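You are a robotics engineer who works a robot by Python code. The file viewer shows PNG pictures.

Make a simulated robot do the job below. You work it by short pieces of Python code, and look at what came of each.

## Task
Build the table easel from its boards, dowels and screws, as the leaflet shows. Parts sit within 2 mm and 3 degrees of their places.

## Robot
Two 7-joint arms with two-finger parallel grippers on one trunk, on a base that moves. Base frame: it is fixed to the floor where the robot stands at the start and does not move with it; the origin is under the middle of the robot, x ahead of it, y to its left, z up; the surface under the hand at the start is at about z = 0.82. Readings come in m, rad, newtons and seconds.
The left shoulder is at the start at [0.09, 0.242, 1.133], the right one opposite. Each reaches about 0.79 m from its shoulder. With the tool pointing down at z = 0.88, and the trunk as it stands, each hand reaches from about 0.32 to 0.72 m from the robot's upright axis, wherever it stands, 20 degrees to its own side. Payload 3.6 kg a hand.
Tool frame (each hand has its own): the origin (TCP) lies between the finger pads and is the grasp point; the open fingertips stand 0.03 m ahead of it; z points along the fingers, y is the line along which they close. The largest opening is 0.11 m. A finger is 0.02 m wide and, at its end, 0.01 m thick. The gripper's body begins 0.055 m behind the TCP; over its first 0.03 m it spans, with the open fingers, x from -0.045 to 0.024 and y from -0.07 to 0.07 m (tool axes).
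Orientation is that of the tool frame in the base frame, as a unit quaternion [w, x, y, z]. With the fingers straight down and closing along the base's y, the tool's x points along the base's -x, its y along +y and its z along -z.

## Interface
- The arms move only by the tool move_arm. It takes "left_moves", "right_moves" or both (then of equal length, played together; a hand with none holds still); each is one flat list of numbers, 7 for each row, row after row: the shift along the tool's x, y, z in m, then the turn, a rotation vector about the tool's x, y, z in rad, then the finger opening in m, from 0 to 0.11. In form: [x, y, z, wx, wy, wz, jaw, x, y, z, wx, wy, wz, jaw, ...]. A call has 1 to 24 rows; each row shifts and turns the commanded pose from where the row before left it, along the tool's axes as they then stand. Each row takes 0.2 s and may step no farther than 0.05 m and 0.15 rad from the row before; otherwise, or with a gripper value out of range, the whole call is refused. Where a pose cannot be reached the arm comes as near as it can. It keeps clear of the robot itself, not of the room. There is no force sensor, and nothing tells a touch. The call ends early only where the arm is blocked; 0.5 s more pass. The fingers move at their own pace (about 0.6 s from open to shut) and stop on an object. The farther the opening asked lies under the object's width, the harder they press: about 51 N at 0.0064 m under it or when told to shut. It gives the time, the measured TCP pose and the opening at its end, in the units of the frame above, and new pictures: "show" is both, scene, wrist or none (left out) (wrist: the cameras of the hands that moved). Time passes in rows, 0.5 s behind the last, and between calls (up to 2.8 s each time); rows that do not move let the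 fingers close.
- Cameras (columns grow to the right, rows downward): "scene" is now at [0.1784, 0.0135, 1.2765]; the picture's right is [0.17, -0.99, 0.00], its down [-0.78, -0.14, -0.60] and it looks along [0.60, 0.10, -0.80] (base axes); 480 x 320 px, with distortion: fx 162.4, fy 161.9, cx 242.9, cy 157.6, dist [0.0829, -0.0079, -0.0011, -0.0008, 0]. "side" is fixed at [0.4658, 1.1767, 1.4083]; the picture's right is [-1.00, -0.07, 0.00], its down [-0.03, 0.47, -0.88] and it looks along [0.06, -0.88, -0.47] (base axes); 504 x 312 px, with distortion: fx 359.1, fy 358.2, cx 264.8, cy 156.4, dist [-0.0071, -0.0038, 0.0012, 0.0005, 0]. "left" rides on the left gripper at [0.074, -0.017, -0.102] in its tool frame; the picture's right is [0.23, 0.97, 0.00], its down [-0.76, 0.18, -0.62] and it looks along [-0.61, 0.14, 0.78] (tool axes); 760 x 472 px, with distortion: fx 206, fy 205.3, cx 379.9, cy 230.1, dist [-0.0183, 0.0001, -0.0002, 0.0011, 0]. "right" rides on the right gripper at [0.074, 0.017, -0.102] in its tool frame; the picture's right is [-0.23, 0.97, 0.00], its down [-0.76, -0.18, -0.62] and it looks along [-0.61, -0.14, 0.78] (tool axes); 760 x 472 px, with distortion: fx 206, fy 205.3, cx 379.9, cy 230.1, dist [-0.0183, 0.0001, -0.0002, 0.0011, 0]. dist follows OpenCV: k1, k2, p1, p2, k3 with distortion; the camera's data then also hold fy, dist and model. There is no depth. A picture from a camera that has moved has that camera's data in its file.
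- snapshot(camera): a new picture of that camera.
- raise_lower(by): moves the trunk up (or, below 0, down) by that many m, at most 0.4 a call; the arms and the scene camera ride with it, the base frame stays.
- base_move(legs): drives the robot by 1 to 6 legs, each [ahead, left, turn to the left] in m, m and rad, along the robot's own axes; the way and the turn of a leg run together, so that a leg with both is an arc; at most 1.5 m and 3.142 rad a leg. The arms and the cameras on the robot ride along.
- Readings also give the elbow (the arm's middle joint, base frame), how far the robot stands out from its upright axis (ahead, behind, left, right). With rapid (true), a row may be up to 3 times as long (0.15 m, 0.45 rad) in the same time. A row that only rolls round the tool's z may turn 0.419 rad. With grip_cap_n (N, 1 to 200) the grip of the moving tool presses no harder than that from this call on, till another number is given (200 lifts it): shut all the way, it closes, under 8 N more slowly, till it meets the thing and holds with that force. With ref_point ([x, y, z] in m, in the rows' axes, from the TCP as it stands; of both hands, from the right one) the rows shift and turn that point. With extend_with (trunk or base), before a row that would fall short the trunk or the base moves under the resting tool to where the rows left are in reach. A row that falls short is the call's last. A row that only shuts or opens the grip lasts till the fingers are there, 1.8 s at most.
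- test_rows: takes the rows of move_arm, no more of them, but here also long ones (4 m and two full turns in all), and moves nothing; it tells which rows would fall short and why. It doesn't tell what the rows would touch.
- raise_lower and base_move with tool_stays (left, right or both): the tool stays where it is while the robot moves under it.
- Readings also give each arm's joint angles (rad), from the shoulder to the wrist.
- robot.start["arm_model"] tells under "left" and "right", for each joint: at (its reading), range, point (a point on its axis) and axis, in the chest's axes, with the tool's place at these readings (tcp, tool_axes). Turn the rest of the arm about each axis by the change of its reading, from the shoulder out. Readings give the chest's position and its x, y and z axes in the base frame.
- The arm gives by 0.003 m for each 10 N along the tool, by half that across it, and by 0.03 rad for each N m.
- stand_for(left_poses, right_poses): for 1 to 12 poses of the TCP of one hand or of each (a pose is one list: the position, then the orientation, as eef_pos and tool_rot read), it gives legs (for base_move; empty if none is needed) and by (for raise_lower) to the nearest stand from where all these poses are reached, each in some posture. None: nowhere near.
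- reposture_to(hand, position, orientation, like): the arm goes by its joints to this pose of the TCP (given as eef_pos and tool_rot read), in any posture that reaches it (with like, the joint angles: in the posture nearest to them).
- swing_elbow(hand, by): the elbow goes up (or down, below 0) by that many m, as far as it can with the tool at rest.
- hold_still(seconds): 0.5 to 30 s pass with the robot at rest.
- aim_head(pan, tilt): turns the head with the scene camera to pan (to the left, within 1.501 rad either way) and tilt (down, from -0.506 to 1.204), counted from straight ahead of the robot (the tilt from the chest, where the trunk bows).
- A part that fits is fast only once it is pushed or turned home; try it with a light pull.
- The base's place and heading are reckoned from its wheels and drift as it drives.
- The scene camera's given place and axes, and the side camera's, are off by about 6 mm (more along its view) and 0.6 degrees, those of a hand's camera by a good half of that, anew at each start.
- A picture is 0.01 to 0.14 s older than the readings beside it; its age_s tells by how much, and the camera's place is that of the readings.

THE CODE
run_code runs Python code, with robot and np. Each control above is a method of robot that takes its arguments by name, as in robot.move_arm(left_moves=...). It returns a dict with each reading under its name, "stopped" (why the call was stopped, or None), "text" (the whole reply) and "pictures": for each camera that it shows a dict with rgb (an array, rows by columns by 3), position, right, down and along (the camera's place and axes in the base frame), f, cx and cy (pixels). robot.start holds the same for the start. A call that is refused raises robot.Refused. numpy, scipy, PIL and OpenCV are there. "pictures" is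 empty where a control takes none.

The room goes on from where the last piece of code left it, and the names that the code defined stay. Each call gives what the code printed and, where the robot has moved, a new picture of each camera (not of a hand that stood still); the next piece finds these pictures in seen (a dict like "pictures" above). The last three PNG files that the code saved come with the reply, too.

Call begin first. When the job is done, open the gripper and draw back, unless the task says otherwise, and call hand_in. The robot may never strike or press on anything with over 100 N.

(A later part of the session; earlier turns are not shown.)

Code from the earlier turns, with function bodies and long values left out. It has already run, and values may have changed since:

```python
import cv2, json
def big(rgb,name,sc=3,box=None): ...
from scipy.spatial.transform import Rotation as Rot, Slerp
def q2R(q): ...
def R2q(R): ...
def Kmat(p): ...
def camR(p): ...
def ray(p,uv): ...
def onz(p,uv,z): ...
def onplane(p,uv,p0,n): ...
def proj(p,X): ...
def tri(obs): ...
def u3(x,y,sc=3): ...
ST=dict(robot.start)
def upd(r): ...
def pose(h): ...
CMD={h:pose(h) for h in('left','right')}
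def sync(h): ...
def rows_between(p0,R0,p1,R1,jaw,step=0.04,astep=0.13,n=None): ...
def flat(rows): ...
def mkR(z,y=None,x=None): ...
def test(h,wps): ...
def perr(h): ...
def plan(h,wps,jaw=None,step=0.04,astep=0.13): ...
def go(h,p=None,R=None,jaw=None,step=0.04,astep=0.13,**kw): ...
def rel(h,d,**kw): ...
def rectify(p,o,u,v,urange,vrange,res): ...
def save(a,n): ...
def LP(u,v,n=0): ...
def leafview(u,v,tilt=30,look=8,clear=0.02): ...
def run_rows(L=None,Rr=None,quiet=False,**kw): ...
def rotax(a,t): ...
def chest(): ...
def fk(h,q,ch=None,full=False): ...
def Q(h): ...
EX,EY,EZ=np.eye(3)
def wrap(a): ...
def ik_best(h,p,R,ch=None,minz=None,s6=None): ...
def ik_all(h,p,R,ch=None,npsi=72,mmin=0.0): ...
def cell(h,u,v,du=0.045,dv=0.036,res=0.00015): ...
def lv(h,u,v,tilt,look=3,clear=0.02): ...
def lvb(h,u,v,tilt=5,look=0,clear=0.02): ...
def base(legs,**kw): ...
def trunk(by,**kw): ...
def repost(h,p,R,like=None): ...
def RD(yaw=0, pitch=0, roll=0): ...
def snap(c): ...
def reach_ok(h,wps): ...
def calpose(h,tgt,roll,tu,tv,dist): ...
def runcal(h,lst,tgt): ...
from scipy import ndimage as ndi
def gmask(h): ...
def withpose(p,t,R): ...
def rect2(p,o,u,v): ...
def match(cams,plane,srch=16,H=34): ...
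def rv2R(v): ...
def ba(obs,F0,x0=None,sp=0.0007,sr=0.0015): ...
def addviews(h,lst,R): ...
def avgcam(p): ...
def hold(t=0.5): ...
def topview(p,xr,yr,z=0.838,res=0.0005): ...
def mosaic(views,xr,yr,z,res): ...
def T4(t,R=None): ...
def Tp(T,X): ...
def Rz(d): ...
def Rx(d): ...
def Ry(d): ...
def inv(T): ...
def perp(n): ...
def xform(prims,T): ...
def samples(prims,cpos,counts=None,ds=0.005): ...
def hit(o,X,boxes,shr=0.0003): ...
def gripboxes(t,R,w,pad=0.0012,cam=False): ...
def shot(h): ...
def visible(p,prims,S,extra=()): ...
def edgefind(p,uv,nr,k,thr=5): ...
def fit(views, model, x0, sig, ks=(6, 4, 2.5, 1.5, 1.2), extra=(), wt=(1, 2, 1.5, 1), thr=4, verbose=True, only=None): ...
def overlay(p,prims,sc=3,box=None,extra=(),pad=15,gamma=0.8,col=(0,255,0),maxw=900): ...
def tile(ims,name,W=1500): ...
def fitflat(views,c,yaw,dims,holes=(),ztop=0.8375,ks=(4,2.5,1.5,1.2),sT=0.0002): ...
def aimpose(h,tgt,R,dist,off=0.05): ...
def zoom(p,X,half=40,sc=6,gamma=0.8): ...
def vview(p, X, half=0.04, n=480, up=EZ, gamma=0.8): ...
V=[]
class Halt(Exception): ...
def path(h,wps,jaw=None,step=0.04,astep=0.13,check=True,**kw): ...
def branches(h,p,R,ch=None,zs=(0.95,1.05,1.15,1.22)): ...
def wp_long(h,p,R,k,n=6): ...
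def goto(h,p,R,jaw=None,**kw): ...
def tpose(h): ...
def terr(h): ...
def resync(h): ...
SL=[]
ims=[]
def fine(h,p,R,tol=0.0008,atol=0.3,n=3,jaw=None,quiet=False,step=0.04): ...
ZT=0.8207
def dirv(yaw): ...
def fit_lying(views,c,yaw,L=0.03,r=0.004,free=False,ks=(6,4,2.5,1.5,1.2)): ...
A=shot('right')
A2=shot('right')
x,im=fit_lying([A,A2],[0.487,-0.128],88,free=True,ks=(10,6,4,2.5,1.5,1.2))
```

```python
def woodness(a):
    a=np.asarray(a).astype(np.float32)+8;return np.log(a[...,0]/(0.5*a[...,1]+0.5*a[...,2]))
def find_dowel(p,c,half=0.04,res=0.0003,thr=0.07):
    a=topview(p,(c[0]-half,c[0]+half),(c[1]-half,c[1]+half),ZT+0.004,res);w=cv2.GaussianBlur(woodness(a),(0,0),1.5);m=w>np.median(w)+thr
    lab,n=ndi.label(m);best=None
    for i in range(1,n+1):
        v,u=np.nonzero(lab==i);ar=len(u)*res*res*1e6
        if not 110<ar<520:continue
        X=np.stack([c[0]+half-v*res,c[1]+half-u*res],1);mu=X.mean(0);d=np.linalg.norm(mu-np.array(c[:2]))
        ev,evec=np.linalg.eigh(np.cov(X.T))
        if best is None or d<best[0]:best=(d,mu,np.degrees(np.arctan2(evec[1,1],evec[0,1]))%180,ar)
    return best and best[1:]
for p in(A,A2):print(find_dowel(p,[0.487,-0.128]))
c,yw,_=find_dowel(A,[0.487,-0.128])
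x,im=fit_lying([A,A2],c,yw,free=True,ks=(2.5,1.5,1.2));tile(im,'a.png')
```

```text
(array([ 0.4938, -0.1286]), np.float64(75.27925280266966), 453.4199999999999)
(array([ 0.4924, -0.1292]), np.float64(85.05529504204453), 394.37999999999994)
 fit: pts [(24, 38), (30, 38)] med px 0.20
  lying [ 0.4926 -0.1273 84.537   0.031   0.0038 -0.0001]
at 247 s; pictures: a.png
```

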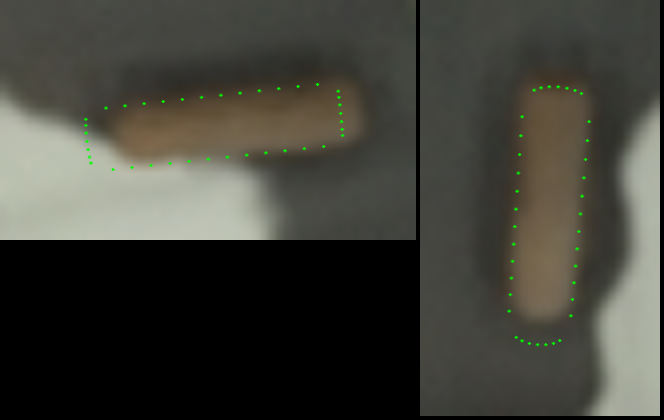

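```python
def rb(a):
    a=np.asarray(a).astype(np.float32);return a[...,0]-0.5*a[...,1]-0.5*a[...,2]
def find_dowel(p,c,half=0.04,res=0.0003,show=None):
    a=topview(p,(c[0]-half,c[0]+half),(c[1]-half,c[1]+half),ZT+0.004,res);w=cv2.GaussianBlur(rb(a),(0,0),1.5);bg=np.median(w[a.sum(2)>0]);w=w-bg
    lab,n=ndi.label(w>9);best=None
    for i in range(1,n+1):
        m=lab==i
        if not 100<m.sum()*res*res*1e6<700:continue
        m=m&(w>0.5*np.percentile(w[m],90));v,u=np.nonzero(m);ar=len(u)*res*res*1e6
        X=np.stack([c[0]+half-v*res,c[1]+half-u*res],1);mu=X.mean(0);d=np.linalg.norm(mu-np.array(c[:2]))
        ev,evec=np.linalg.eigh(np.cov(X.T));e=evec[:,1];tt=(X-mu)@e;mu=mu+e*(np.percentile(tt,2)+np.percentile(tt,98))/2
        if best is None or d<best[0]:best=(d,mu,np.degrees(np.arctan2(e[1],e[0]))%180,round(float(np.ptp(tt))*1000,1),round(ar))
    return best and best[1:]
for p in(A,A2):print(find_dowel(p,[0.487,-0.128]))
c,yw,_,_=find_dowel(A2,[0.487,-0.128])
x,im=fit_lying([A,A2],c,yw,free=True,ks=(2,1.5,1.2));tile(im,'a.png')
for hd in (85,-95):
  for pit in (30,45):
    print('pick',hd,pit);branches('right',[0.49,-0.13,0.85],RD(hd,pit))
for yw in (-90,-45,0,45,90):
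    print('insert',yw);branches('right',np.array([0.576,-0.342,0.88])-0.03*dirv(yw),RD(yw,45))
```

```text
(array([ 0.4924, -0.1298]), np.float64(84.59511400266611), 30.3, 252)
(array([ 0.4926, -0.1297]), np.float64(85.22356771583001), 31.7, 237)
 fit: pts [(35, 38), (33, 38)] med px 0.13
  lying [ 0.4923 -0.1304 84.905   0.0294  0.0038 -0.0002]
pick 85 30
  s6 1 mg 0.66 [ 1.69  0.81 -1.86  1.86 -1.68  0.92  2.33] elb [ 0.33 -0.45  1.11]
  s6 1 mg 0.66 [ 1.12  0.78 -1.1   1.86 -2.15  1.45  2.15] elb [ 0.29 -0.44  1.  ]
  s6 1 mg 0.18 [ 0.75  0.5  -0.54  1.86 -2.68  2.01  1.78] elb [ 0.26 -0.38  0.91]
  s6 1 mg 0.14 [ 0.6   0.08 -0.13  1.86  2.7   2.72  0.98] elb [ 0.24 -0.26  0.86]
  s6 -1 mg 0.66 [ 1.69  0.81 -1.86  1.86  1.95 -0.92 -0.32] elb [ 0.33 -0.45  1.11]
  s6 -1 mg 0.66 [ 1.12  0.78 -1.1   1.86  1.83 -1.45 -0.15] elb [ 0.29 -0.44  1.  ]
  s6 -1 mg 0.66 [ 0.75  0.5  -0.54  1.86  1.79 -2.01 -0.04] elb [ 0.26 -0.38  0.91]
  s6 -1 mg 0.22 [ 0.6   0.12 -0.16  1.86  1.86 -2.64  0.14] elb [ 0.24 -0.28  0.86]
pick 85 45
  s6 1 mg 0.69 [ 1.61  0.9  -1.85  1.83 -1.3   0.69  2.02] elb [ 0.3  -0.47  1.09]
  s6 1 mg 0.69 [ 0.99  0.84 -1.02  1.83 -1.85  1.19  2.02] elb [ 0.26 -0.46  0.99]
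  s6 1 mg 0.51 [ 0.64  0.55 -0.45  1.83 -2.35  1.73  1.77] elb [ 0.23 -0.39  0.9 ]
  s6 1 mg 0.11 [ 0.54 -0.08  0.13  1.83  2.71  2.75  0.76] elb [ 0.23 -0.22  0.85]
  s6 -1 mg 0.69 [ 1.55  0.91 -1.76  1.83  2.16 -0.74 -0.72] elb [ 0.3  -0.47  1.08]
  s6 -1 mg 0.69 [ 0.94  0.82 -0.95  1.83  1.93 -1.24 -0.46] elb [ 0.26 -0.45  0.98]
  s6 -1 mg 0.69 [ 0.62  0.51 -0.41  1.83  1.85 -1.78 -0.3 ] elb [ 0.23 -0.38  0.89]
  s6 -1 mg 0.49 [ 0.53  0.12 -0.04  1.83  1.86 -2.38 -0.15] elb [ 0.22 -0.28  0.85]
pick -95 30
  s6 1 mg 0.54 [ 1.82  0.2  -2.02  1.55 -2.26  2.02 -0.82] elb [ 0.4  -0.28  1.14]
  s6 1 mg 0.12 [ 2.09 -0.01 -2.44  1.55 -1.66  1.51 -0.66] elb [ 0.4  -0.22  1.21]
  s6 -1 mg 0.54 [ 1.65  0.26 -1.79  1.55  2.22 -2.32 -2.46] elb [ 0.4  -0.3   1.09]
  s6 -1 mg 0.24 [ 1.97  0.11 -2.24  1.55  2.27 -1.75 -2.77] elb [ 0.4  -0.25  1.18]
pick -95 45
  s6 1 mg 0.44 [ 1.79  0.04 -2.11  1.38 -2.42  2.3  -1.01] elb [ 0.41 -0.23  1.12]
  s6 1 mg 0.06 [ 2.02 -0.17 -2.51  1.38 -1.74  1.79 -0.79] elb [ 0.39 -0.17  1.19]
  s6 -1 mg 0.45 [ 1.76  0.06 -2.06  1.38  2.41 -2.36 -2.42] elb [ 0.41 -0.24  1.12]
  s6 -1 mg 0.10 [ 2.   -0.15 -2.47  1.38  2.5  -1.84 -2.78] elb [ 0.4  -0.18  1.18]
insert -90
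  s6 1 mg 0.36 [ 1.89  0.42 -2.19  1.37 -2.5   2.06 -1.31] elb [ 0.39 -0.35  1.15]
  s6 1 mg 0.17 [ 0.86 -0.21  0.05  1.37  1.17  2.41 -2.83] elb [ 0.31 -0.18  0.91]
  s6 1 mg 0.11 [ 1.48  0.52 -1.5   1.37  2.74  2.75 -2.01] elb [ 0.37 -0.37  1.06]
  s6 -1 mg 0.27 [ 0.87 -0.11 -0.07  1.37  0.14 -2.59  2.34] elb [ 0.31 -0.21  0.91]
  s6 -1 mg 0.18 [ 1.52  0.52 -1.56  1.37  1.98 -2.68 -2.8 ] elb [ 0.37 -0.37  1.06]
insert -45
  s6 1 mg 0.40 [ 0.84  0.69 -0.77  1.95  2.41  2.34 -2.6 ] elb [ 0.26 -0.43  0.94]
  s6 1 mg 0.11 [ 2.12  0.64 -2.45  1.95 -2.73  1.55 -1.27] elb [ 0.35 -0.41  1.2 ]
  s6 1 mg 0.09 [-1.06  2.47  0.74  1.95 -2.77  1.59 -1.32] elb [ 0.34 -0.42  1.19]
  s6 1 mg 0.07 [ 0.55 -0.33  0.2   1.95  1.84  1.77  2.93] elb [ 0.22 -0.15  0.87]
  s6 -1 mg 0.56 [ 1.02  0.79 -1.02  1.95  1.12 -2.28  2.42] elb [ 0.28 -0.45  0.98]
  s6 -1 mg 0.56 [ 0.58  0.29 -0.29  1.95  0.53 -2.28  1.73] elb [ 0.23 -0.32  0.86]
  s6 -1 mg 0.37 [ 1.63  0.86 -1.79  1.95  1.27 -1.96  2.64] elb [ 0.31 -0.46  1.1 ]
  s6 -1 mg 0.28 [ 0.53 -0.12  0.03  1.95  0.02 -1.97  1.15] elb [ 0.22 -0.21  0.85]
insert 0
  s6 1 mg 0.26 [ 0.51 -0.12  0.44  2.08  2.6   1.95  2.06] elb [ 0.21 -0.22  0.85]
  s6 1 mg 0.04 [ 2.19 -0.33  2.52  2.08  2.25  1.15  0.56] elb [ 0.38 -0.16  1.24]
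  s6 1 mg 0.00 [ 1.44  1.27 -1.6   2.08 -2.86  1.04 -2.22] elb [ 0.21 -0.53  1.09]
  s6 -1 mg 0.43 [ 1.84  1.23 -2.07  2.08  0.78 -0.96  1.62] elb [ 0.22 -0.53  1.13]
  s6 -1 mg 0.43 [ 0.67  1.13 -0.67  2.08  0.93 -1.26  1.22] elb [ 0.18 -0.52  1.01]
  s6 -1 mg 0.43 [ 0.38  0.73 -0.14  2.08  0.96 -1.56  0.9 ] elb [ 0.16 -0.45  0.91]
  s6 -1 mg 0.43 [ 0.38  0.29  0.15  2.08  0.9  -1.81  0.58] elb [ 0.18 -0.34  0.85]
insert 45
  s6 1 mg 0.82 [ 0.54  1.02 -0.28  1.69 -1.99  1.25  2.18] elb [ 0.18 -0.5   0.98]
  s6 1 mg 0.76 [ 1.65  1.31 -1.81  1.69 -1.27  0.63  2.22] elb [ 0.2  -0.54  1.11]
  s6 1 mg 0.39 [-0.76  2.14  0.25  1.69  0.07  0.37  1.32] elb [ 0.25 -0.5   1.21]
  s6 1 mg 0.37 [ 0.49  0.65  0.12  1.69 -2.49  1.75  1.89] elb [ 0.19 -0.43  0.91]
  s6 -1 mg 0.82 [ 1.08  1.29 -1.11  1.69  2.03 -0.81 -0.45] elb [ 0.19 -0.54  1.07]
  s6 -1 mg 0.82 [ 0.52  0.99 -0.23  1.69  1.83 -1.3  -0.26] elb [ 0.18 -0.5   0.97]
  s6 -1 mg 0.82 [ 0.5   0.61  0.15  1.69  1.72 -1.8  -0.17] elb [ 0.2  -0.42  0.9 ]
  s6 -1 mg 0.55 [ 0.63  0.25  0.47  1.69  1.65 -2.31 -0.11] elb [ 0.24 -0.33  0.87]
insert 90
  s6 1 mg 0.89 [ 1.55  0.93 -1.62  0.93 -1.24  1.67  0.88] elb [ 0.3  -0.48  1.09]
  s6 1 mg 0.89 [ 1.21  0.86 -0.88  0.93 -1.85  1.94  0.88] elb [ 0.29 -0.46  1.03]
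  s6 1 mg 0.50 [ 1.75  0.1   2.05  0.93  0.84  2.35 -0.3 ] elb [ 0.4  -0.3   1.11]
  s6 1 mg 0.33 [ 1.04  0.67 -0.29  0.93 -2.53  2.32  0.69] elb [ 0.3  -0.43  0.99]
  s6 -1 mg 0.54 [ 1.04  0.67 -0.29  0.93  2.32 -2.32 -0.74] elb [ 0.3  -0.43  0.99]
  s6 -1 mg 0.50 [ 1.75  0.1   2.05  0.93 -0.56 -2.35 -1.69] elb [ 0.4  -0.3   1.11]
  s6 -1 mg 0.30 [ 1.21  0.86 -0.88  0.93  2.56 -1.94 -0.99] elb [ 0.29 -0.46  1.03]
  s6 -1 mg 0.07 [ 1.92  0.24  2.49  0.93 -1.25 -1.97 -1.9 ] elb [ 0.39 -0.33  1.16]
at 247 s; pictures: a.png
```

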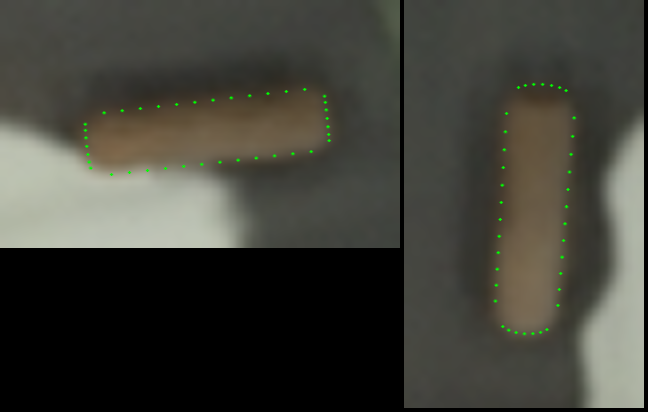

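```python
CORN=np.array([-0.0095,0,0.03])
def setjaw(h,w,**kw):
    rows=[[0,0,0,0,0,0,w]]
    return run_rows(L=rows,quiet=True,**kw) if h=='left' else run_rows(Rr=rows,quiet=True,**kw)
def pick_pose(c,ydir,back,tilt=45,clr=0.0003):
    R=RD(ydir+180,-tilt);g=np.array([c[0],c[1],ZT+clr])-dirv(ydir)*back
    return g-R@CORN,R
p,R=pick_pose([0.4924,-0.130],85,0.0085)
goto('right',[0.5,-0.17,0.96],RD(180,0),quiet=True)
goto('right',p+[0,0,0.06],R,jaw=0.026,quiet=True)
fine('right',p+[0,0,0.012],R);A=shot('right');print(Q('right'),find_dowel(A,[0.4924,-0.13]))
tile([zoom(A,[0.4924,-0.13,0.825],50,6)],'a.png')
```

```text
right fine err [-0.9  0.7 -0.4] 0.06 deg iters 2
[ 1.503  0.972 -1.672  1.836 -1.388  0.829 -1.162] (array([ 0.4928, -0.1299]), np.float64(86.8837205612347), 30.4, 219)
at 255 s; pictures: scene, right, side, a.png
```

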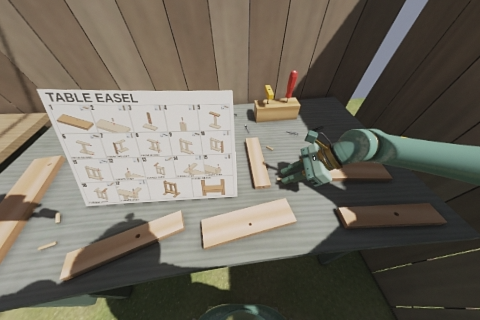

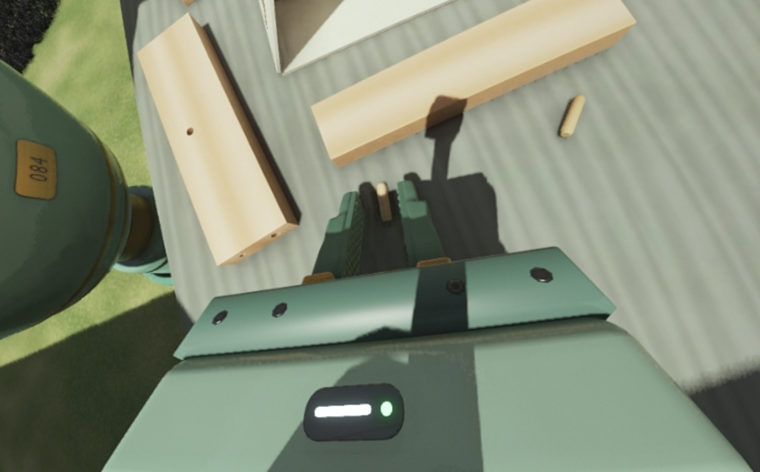

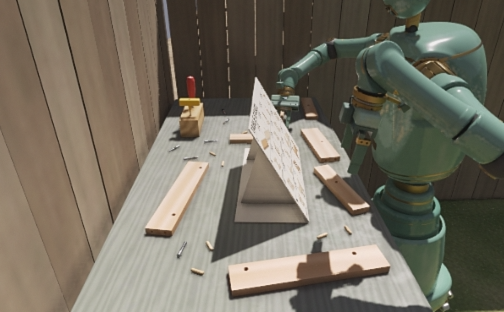

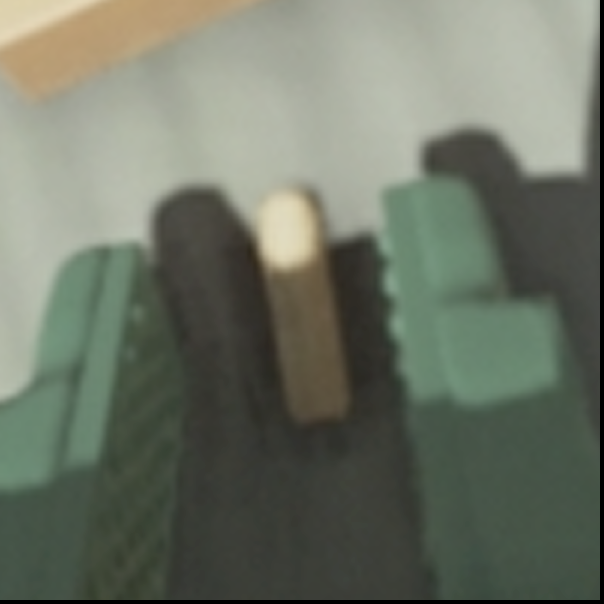

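```python
def cornz(h):
    t,R=tpose(h);return min((t+R@np.array([sx*0.0095,0,0.03]))[2] for sx in(-1,1))-ZT
go('right',p,R,step=0.006,quiet=True);print(cornz('right'),terr('right'))
dz=cornz('right')-0.0002
if abs(dz)>0.0004: rel('right',[0,0,-dz],quiet=True);print(cornz('right'))
setjaw('right',0.0);print(ST['right_width'],cornz('right'))
A=shot('right')
rel('right',[0,0,0.04],step=0.01);A2=shot('right')
t,Rm=A2['T'];tile([zoom(A,p+R@[0,0,0.03],40,7),zoom(A2,t+Rm@[0,0,0.03],40,7)],'a.png')
```

```text
-0.0004859174336682148 (array([-1.4,  0.6, -0.8]), array([ 0.07, -0.14,  0.02]))
-0.0004844053488961553
0.0061 -6.855972556463197e-05
right at [ 0.4912 -0.15    0.8898] w 0.0061 err mm [0.8 2.9 0.2] deg [ 0.03 -0.11 -0.04]
at 258 s; pictures: scene, right, side, a.png
```

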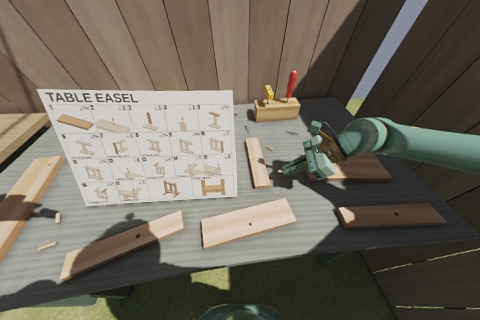

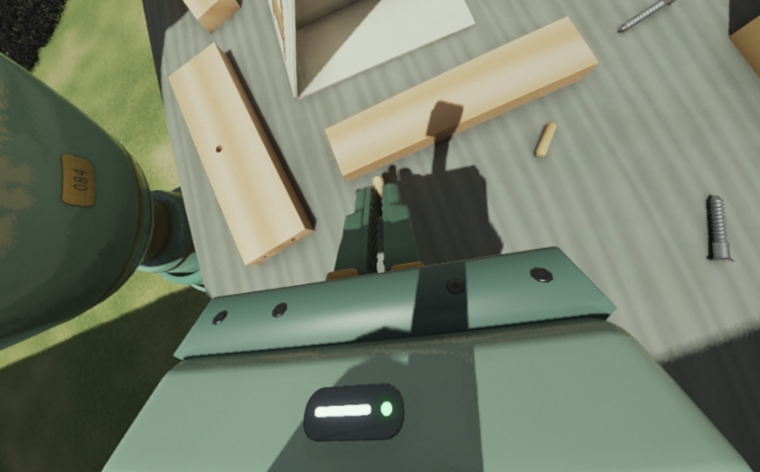

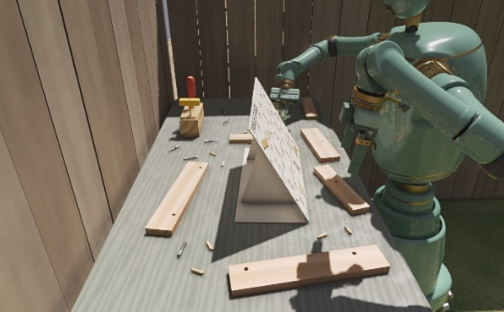

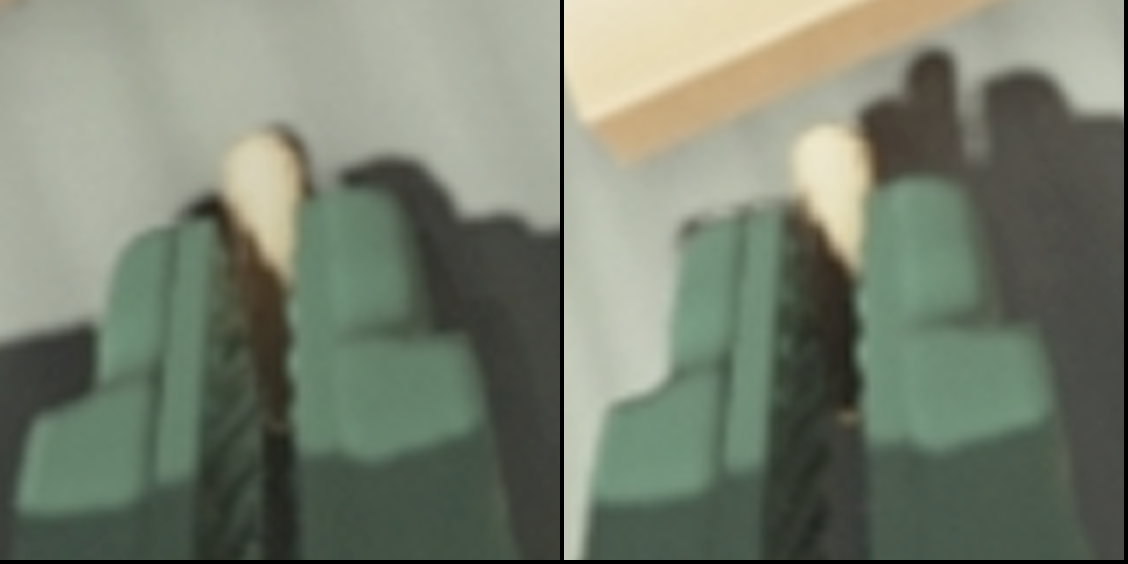

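```python
TH=0.0173;LW=0.2448;LD=0.1094;RW=0.0683;ML=0.2278;MW=0.050;HO=0.0176;MB=0.0231
def dowel_prior(back,tilt=45,L=0.03,r=0.004,clr=0.0):
    a=np.radians(tilt);d=np.array([np.cos(a),0,np.sin(a)]);up=np.array([np.sin(a),0,-np.cos(a)])
    c=CORN+up*(r-clr)+d*back;return c+d*L/2,d   # tip, direction
def inhand(p,tip,d,L=0.03,r=0.004,ks=(4,2.5,1.5,1.2),sd=0.002):
    t,R=p['T'];up=np.cross(EY,d)
    def geo(x):
        dd=d+EY*x[2];dd/=np.linalg.norm(dd);tp=tip+d*x[0]+EY*x[1];return tp,dd
    def model(x,iv):
        tp,dd=geo(x);return xform([('cyl',tp-dd*L,tp,r)],T4(t,R))
    q=dict(p);q['occ']=gripboxes(t,R,max(p['w'],2*r),0.0003)
    x=fit([q],model,[0,0,0],[sd,0.0006,0.01],ks=ks);print('  inhand',x*1000,fit.sd*1000)
    return geo(x),overlay(q,model(x,0),sc=10,pad=12)
tip0,dd0=dowel_prior(0.0085);print(tip0)
(tipT,dT),i1=inhand(A2,tip0,dd0)
def ledge_prims(): # frame: origin at the centre of the ledge, X right, Y back, Z up
    return [('box',np.eye(4),(LW,LD,TH)),('hole',np.array([0,LD/2-MB,TH/2]),EZ,0.0038)]
T_ledge=T4([0.5445,-0.3423,ZT+TH/2],Rz(-89.35))
hole=Tp(T_ledge,ledge_prims()[1][1]);print(hole)
Ri=RD(85,45)
goto('right',[0.53,-0.28,0.96],CMD['right'][1],quiet=True)
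goto('right',hole+[0,0,0.05]-Ri@tipT,Ri,quiet=True)
fine('right',hole+[0,0,0.012]-Ri@tipT,Ri);A3=shot('right');print(Q('right'))
(tip2,d2),i2=inhand(A3,tip0,dd0)
tile([i1,i2,overlay(A3,xform(ledge_prims(),T_ledge),sc=3)],'a.png')
```

```text
[0.0099 0.     0.0438]
 fit: pts [(13, 18)] med px 0.41
  inhand [-0.9172  0.2643 -0.4578] [0.1795 0.1774 9.8305]
[ 0.5761 -0.3419  0.838 ]
right fine err [ 0.4 -0.  -0.6] 0.38 deg iters 2
[ 1.698  0.974 -1.871  1.051 -1.021  1.482  1.004]
 fit: pts [(18, 22)] med px 0.28
  inhand [-0.9821  0.3935 -3.1965] [0.1826 0.1307 8.8785]
at 267 s; pictures: scene, right, side, a.png
```

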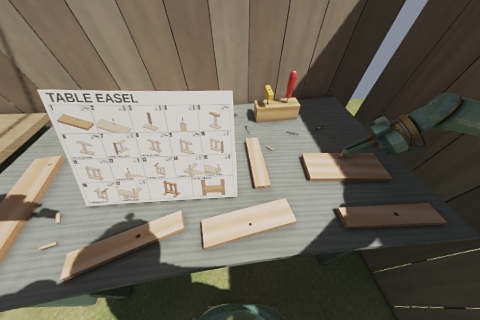

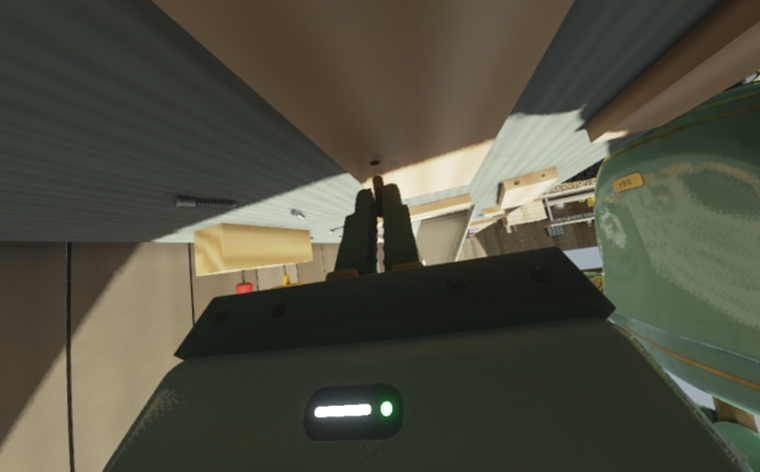

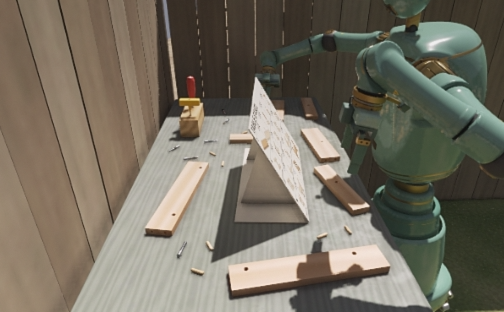

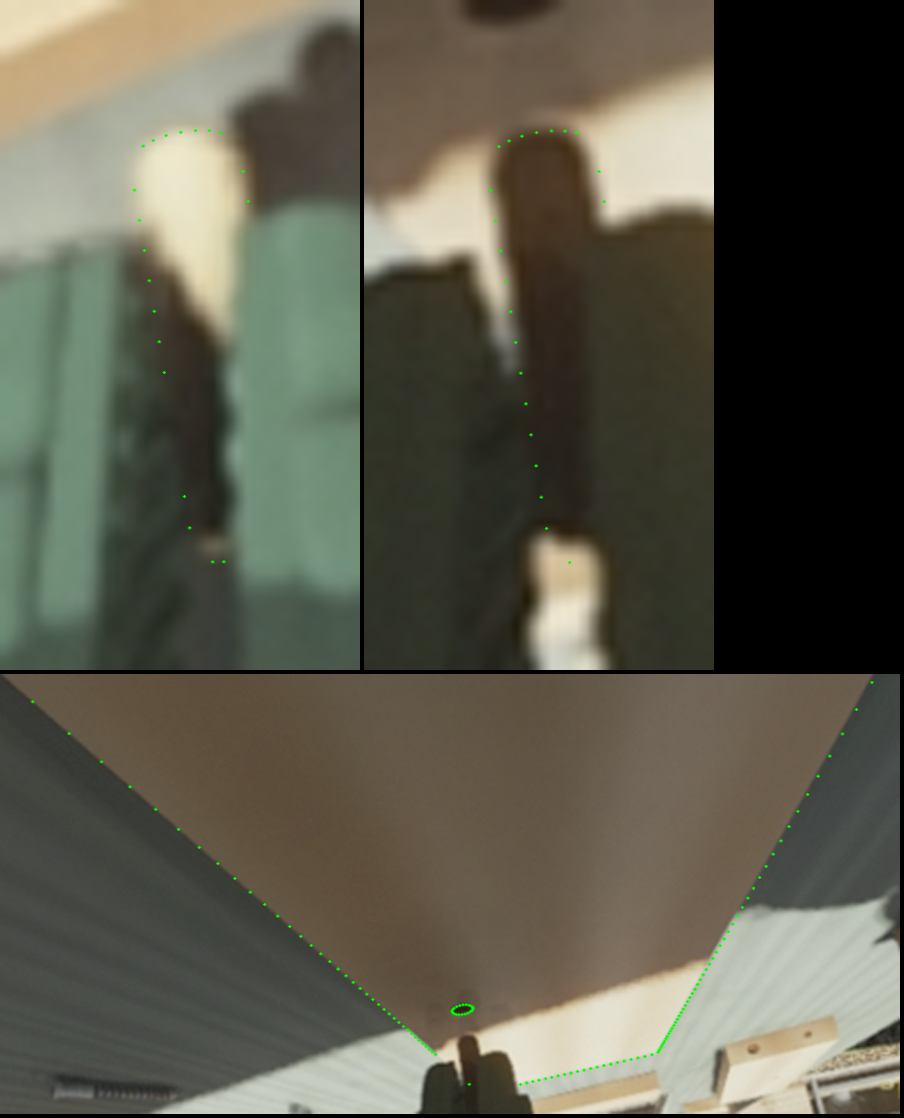

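```python
def dT(x,c):  # small motion about point c: x[:3] shift, x[3:6] rotvec
    R=rv2R(x[3:6]);return T4(c-R@c+x[:3],R)
def refit(views,prims,T,sp=0.0006,sr=0.001,c=None,ks=(3,2,1.5,1.2),extra=(),sv=0.0003,**kw):
    c=T[:3,3] if c is None else c;nv=len(views)
    sp=np.ones(3)*sp;sr=np.ones(3)*sr
    def model(x,iv):
        D=dT(x,c)
        if nv>1: D=T4(x[6+3*iv:9+3*iv])@D
        return xform(prims,D@T)
    n=6+(3*nv if nv>1 else 0)
    x=fit(views,model,np.zeros(n),np.r_[sp,sr,[sv]*(n-6)],ks=ks,extra=extra,**kw)
    refit.x=x;refit.sd=fit.sd[:6];refit.pr=[model(x,i) for i in range(nv)]
    return dT(x,c)@T
def off_hole(h,prims,T,hl,tip,**kw):
    p=shot(h);Tn=refit([p],prims,T,c=Tp(T,hl),verbose=False,**kw);t,R=p['T'];e=Tp(Tn,hl)-(t+R@tip)
    print('  hole-tip mm',(e*1000).round(2),'refit',(refit.x[:3]*1000).round(1),'sd',(refit.sd[:3]*1000).round(2),'lag',((t-CMD[h][0])*1000).round(1));return e,p
tipT=tip0+dd0*(-0.0003)+EY*0.0003
HL=ledge_prims()[1][1]
rel('right',[0,0,-0.008],step=0.004,quiet=True)
for i in range(4):
    e,p=off_hole('right',ledge_prims(),T_ledge,HL,tipT)
    if np.linalg.norm(e[:2])<0.0003 and e[2]>-0.002:break
    rel('right',[e[0],e[1],(e[2]+0.0015)*0.6],quiet=True,check=False)
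tile([zoom(p,hole,30,10)],'a.png')
```

```text
hole-tip mm [ 0.34  1.24 -3.46] refit [-0.3  0.  -0.3] sd [0.06 0.22 0.07] lag [-0.3 -1.2 -0.2]
  hole-tip mm [ 0.14 -0.19 -2.1 ] refit [0.1 0.  0.5] sd [0.07 0.23 0.07] lag [-0.  -1.   0.5]
  hole-tip mm [-0.55  0.4  -1.02] refit [-0.5  0.3 -0.6] sd [0.07 0.23 0.07] lag [-0.  -1.1 -1.4]
  hole-tip mm [ 0.19  0.52 -2.47] refit [-0.5  0.7  0.5] sd [0.07 0.24 0.07] lag [-0.2 -1.2  0.9]
at 270 s; pictures: scene, right, side, a.png
```

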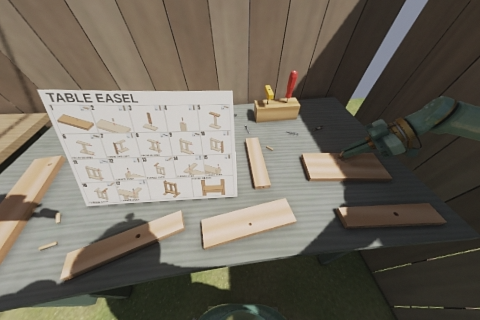

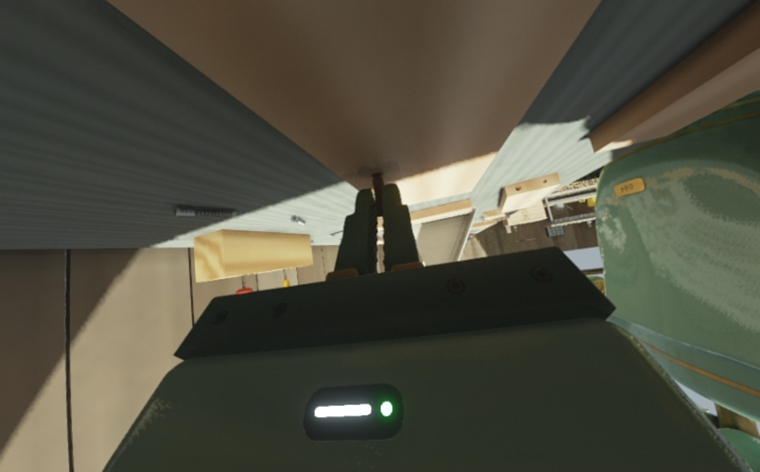

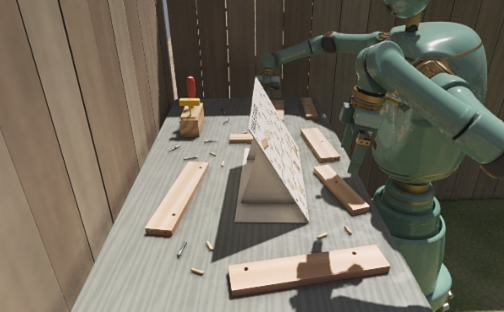

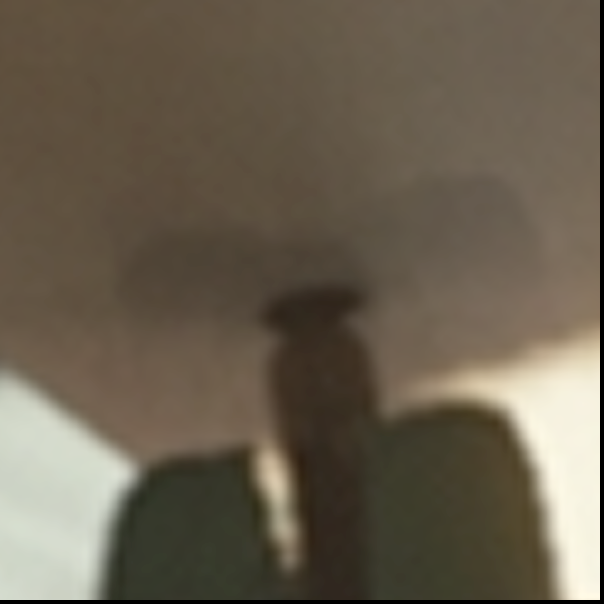

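```python
ims=[]
for i in range(14):
    rel('right',[0,0,-0.001],quiet=True,check=False)
    e,p=off_hole('right',ledge_prims(),T_ledge,HL,tipT,ks=(2.5,1.5))
    if i%2==1: ims.append(zoom(p,hole+[0,0,0.008],30,6))
    lag=p['T'][0][2]-CMD['right'][0][2]
    if lag>0.003 or e[2]>0.0075:break
ims.append(zoom(p,hole+[0,0,0.008],30,6));tile(ims,'a.png');print(ST['right_width'])
```

```text
hole-tip mm [ 0.22 -0.23 -1.52] refit [0.3 0.1 0.4] sd [0.07 0.24 0.07] lag [ 0.2 -1.6  1.4]
  hole-tip mm [ 0.19 -0.61  0.95] refit [ 0.3  0.5 -0.1] sd [0.08 0.3  0.07] lag [ 0.3 -0.8 -0.6]
  hole-tip mm [-0.27 -0.51  1.51] refit [ 0.3  0.7 -0. ] sd [0.08 0.32 0.07] lag [ 0.7 -0.7 -0.1]
  hole-tip mm [-0.7  -0.63  2.11] refit [0.7 0.4 0.1] sd [0.08 0.32 0.07] lag [ 1.6 -0.9  0.4]
  hole-tip mm [ 0.21 -0.73  2.69] refit [0.1 1.2 0.7] sd [0.08 0.35 0.07] lag [ 0.1 -0.   1.5]
  hole-tip mm [ 0.2  -0.8   3.16] refit [-0.3  1.1  1.1] sd [0.08 0.36 0.07] lag [-0.3 -0.   2.4]
  hole-tip mm [ 0.29 -0.56  3.47] refit [1.3 0.2 1.5] sd [0.08 0.35 0.07] lag [ 1.2 -1.1  3.5]
0.0061
at 274 s; pictures: scene, right, side, a.png
```

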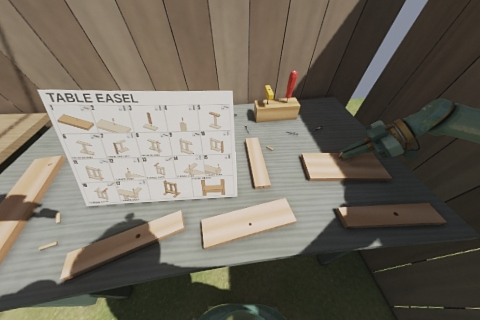

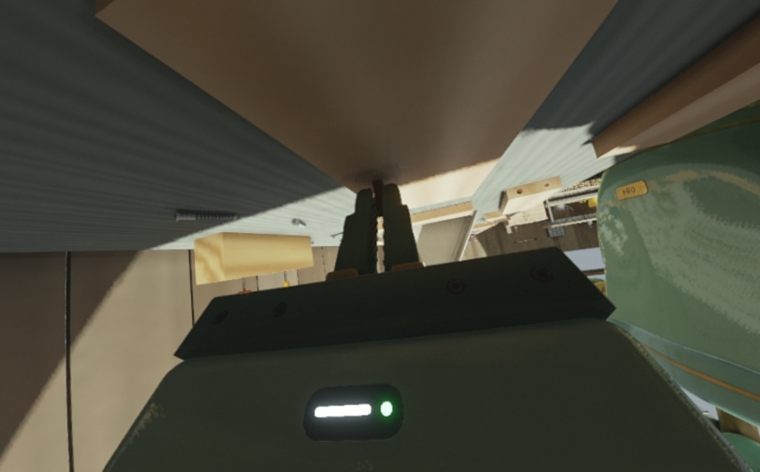

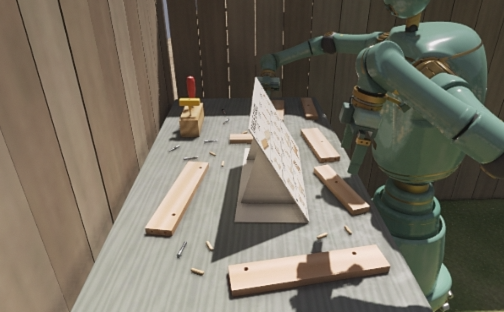

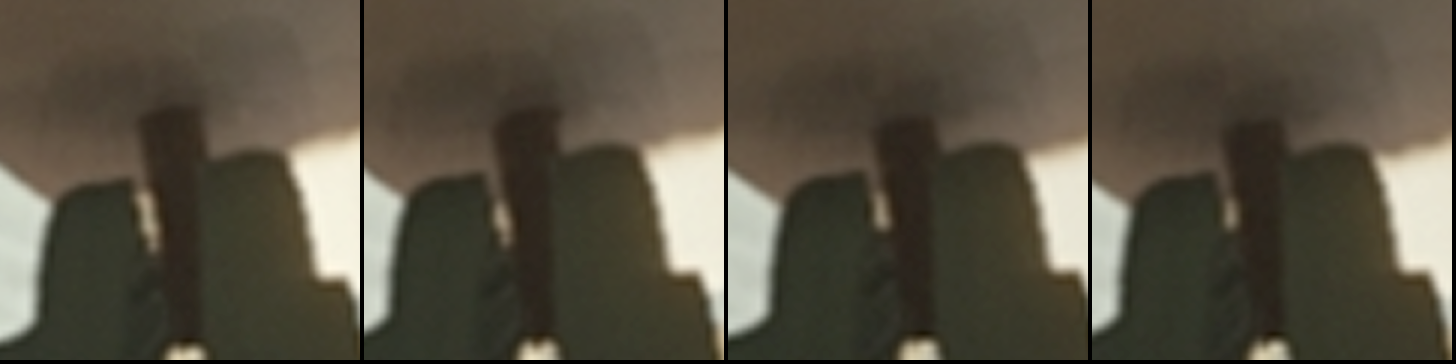

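```python
ims=[]
for i in range(8):
    rel('right',[0,0,-0.0012],quiet=True,check=False)
    e,p=off_hole('right',ledge_prims(),T_ledge,HL,tipT,ks=(2.5,1.5))
    t,R=p['T']
    if i%2==1: ims.append(zoom(p,t+R@(tipT-dd0*0.015),30,6))
    lag=p['T'][0][2]-CMD['right'][0][2]
    if lag>0.0075 or e[2]>0.0075:break
ims.append(zoom(p,t+R@(tipT-dd0*0.015),30,6));tile(ims,'a.png');print(ST['right_width'],terr('right'))
```

```text
hole-tip mm [ 0.35 -0.72  3.93] refit [1.1 0.3 0.9] sd [0.08 0.36 0.07] lag [ 0.8 -0.9  3.7]
  hole-tip mm [ 0.25 -0.14  4.65] refit [1.1 0.4 0.6] sd [0.09 0.07 0.06] lag [ 1.  -1.6  3.7]
  hole-tip mm [ 0.36 -0.99  5.49] refit [-0.3  0.5  0.4] sd [0.09 0.46 0.07] lag [-0.4 -0.8  3.8]
  hole-tip mm [ 0.4  -1.06  5.5 ] refit [-0.2  0.5  0.2] sd [0.09 0.44 0.07] lag [-0.4 -0.7  4.8]
  hole-tip mm [ 0.37 -1.87  6.24] refit [ 0.3 -0.1  1.1] sd [0.09 0.18 0.07] lag [-0.  -0.5  6.2]
  hole-tip mm [ 0.26 -1.3   6.85] refit [0.5 0.3 0.4] sd [0.09 0.46 0.07] lag [ 0.2 -0.7  6. ]
  hole-tip mm [ 0.29 -1.23  6.8 ] refit [0.5 0.4 0.3] sd [0.09 0.47 0.07] lag [ 0.2 -0.8  7.1]
  hole-tip mm [ 0.31 -1.96  7.54] refit [0.7 0.4 0.3] sd [0.09 0.48 0.07] lag [ 0.4 -0.1  7.5]
0.0061 (array([ 0.4, -0.1,  7.5]), array([0.68, 0.03, 0.15]))
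at 277 s; pictures: scene, right, side, a.png
```

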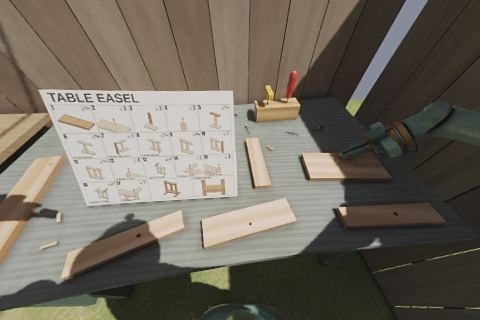

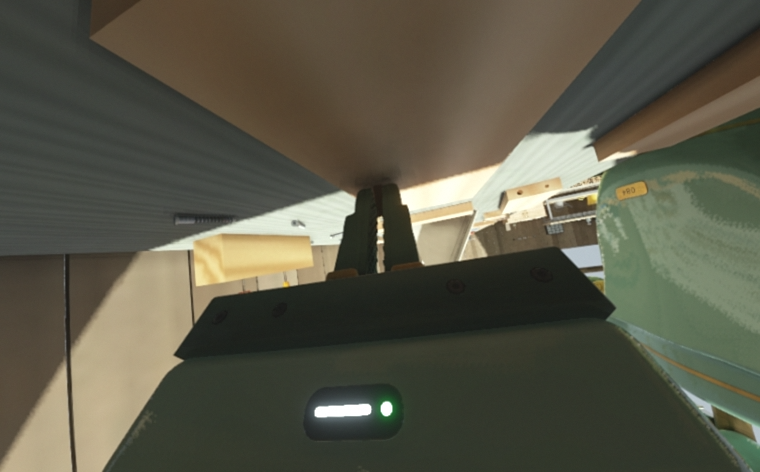

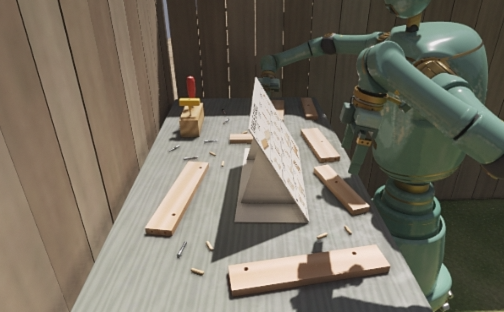

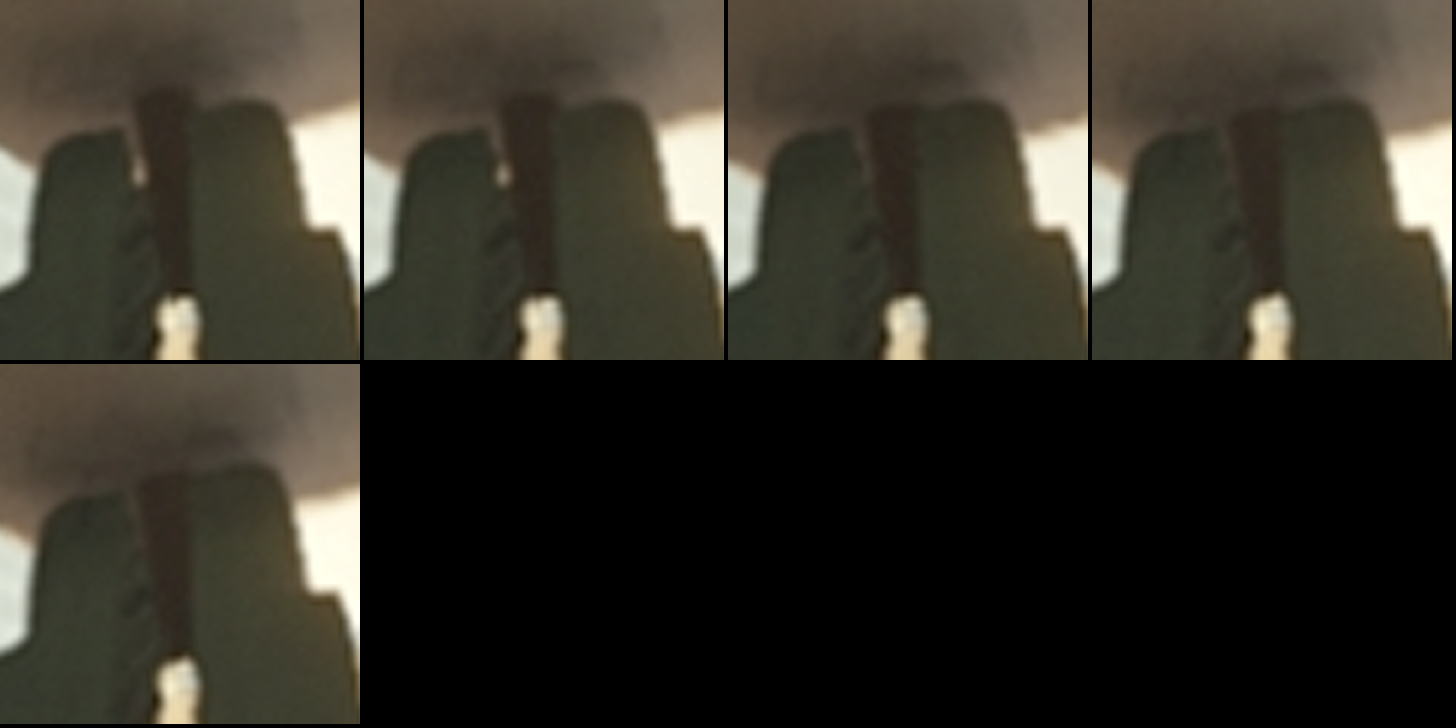

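```python
rel('right',[0,0,0.0065],quiet=True,check=False);setjaw('right',0.02)
go('right',CMD['right'][0]-CMD['right'][1][:,2]*0.02+[0,0,0.012],quiet=True,step=0.01);A=shot('right')
def fit_stand(views,base_,hgt,r=0.004,axis=EZ,ks=(3,2,1.5),extra=()):
    a,b=perp(axis)
    def model(x,iv):
        bb=base_+a*x[0]+b*x[1];return [('cyl',bb,bb+axis*x[2]+a*x[3]+b*x[4],r)]
    x=fit(views,model,[0,0,hgt,0,0],[.0005,.0005,.003,.0007,.0007],ks=ks,extra=extra);print('  stand',x*1000,fit.sd*1000)
    return x,[overlay(p,model(x,0),sc=8,extra=extra) for p in views]
x,im=fit_stand([A],hole,0.0225)
go('right',CMD['right'][0]+[0,0,0.03],quiet=True)
goto('right',hole+[0,0,0.08],RD(85,0),jaw=0.0,quiet=True)
fine('right',hole+[0,0,0.03+0.028],RD(85,0))
def press(h,d,fmax,step=0.0015,k=3333.,maxtravel=0.03,pr=True,stall=None):
    d=np.array(d,float);d/=np.linalg.norm(d);t0=tpose(h)[0];off=(CMD[h][0]-t0)@d;log=[]
    for i in range(60):
        rel(h,d*step,quiet=True,check=False);t=tpose(h)[0];F=((CMD[h][0]-t)@d-off)*k;log.append((round((t-t0)@d*1000,1),round(F)))
        if F>fmax or (t-t0)@d>maxtravel:break
    if pr:print('  press (mm,N)',[(float(a),int(b)) for a,b in log],'end',t)
    return t,F,off
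t,F,off=press('right',-EZ,55,maxtravel=0.017)
print('dowel top above ledge',t[2]-0.03-hole[2])
rel('right',[0,0,0.05],quiet=True);tile(im,'a.png')
```

```text
fit: pts [(38, 38)] med px 0.28
  stand [ 0.6525 -0.7181 22.3219  0.3752 -0.3925] [0.3824 0.1409 0.2558 0.6641 0.2678]
right fine err [ 0.2 -0.1 -1.4] 0.51 deg iters 2
  press (mm,N) [(2.0, -2), (3.2, -1), (3.2, 4), (4.6, 5), (4.9, 9), (5.0, 13), (5.1, 18), (5.5, 22), (5.3, 27), (5.5, 32), (6.8, 32), (7.2, 36), (7.5, 40), (8.7, 41), (8.8, 46), (8.8, 51), (8.8, 56)] end [ 0.5769 -0.3412  0.8858]
dowel top above ledge 0.017779586813542303
at 291 s; pictures: scene, right, side, a.png
```

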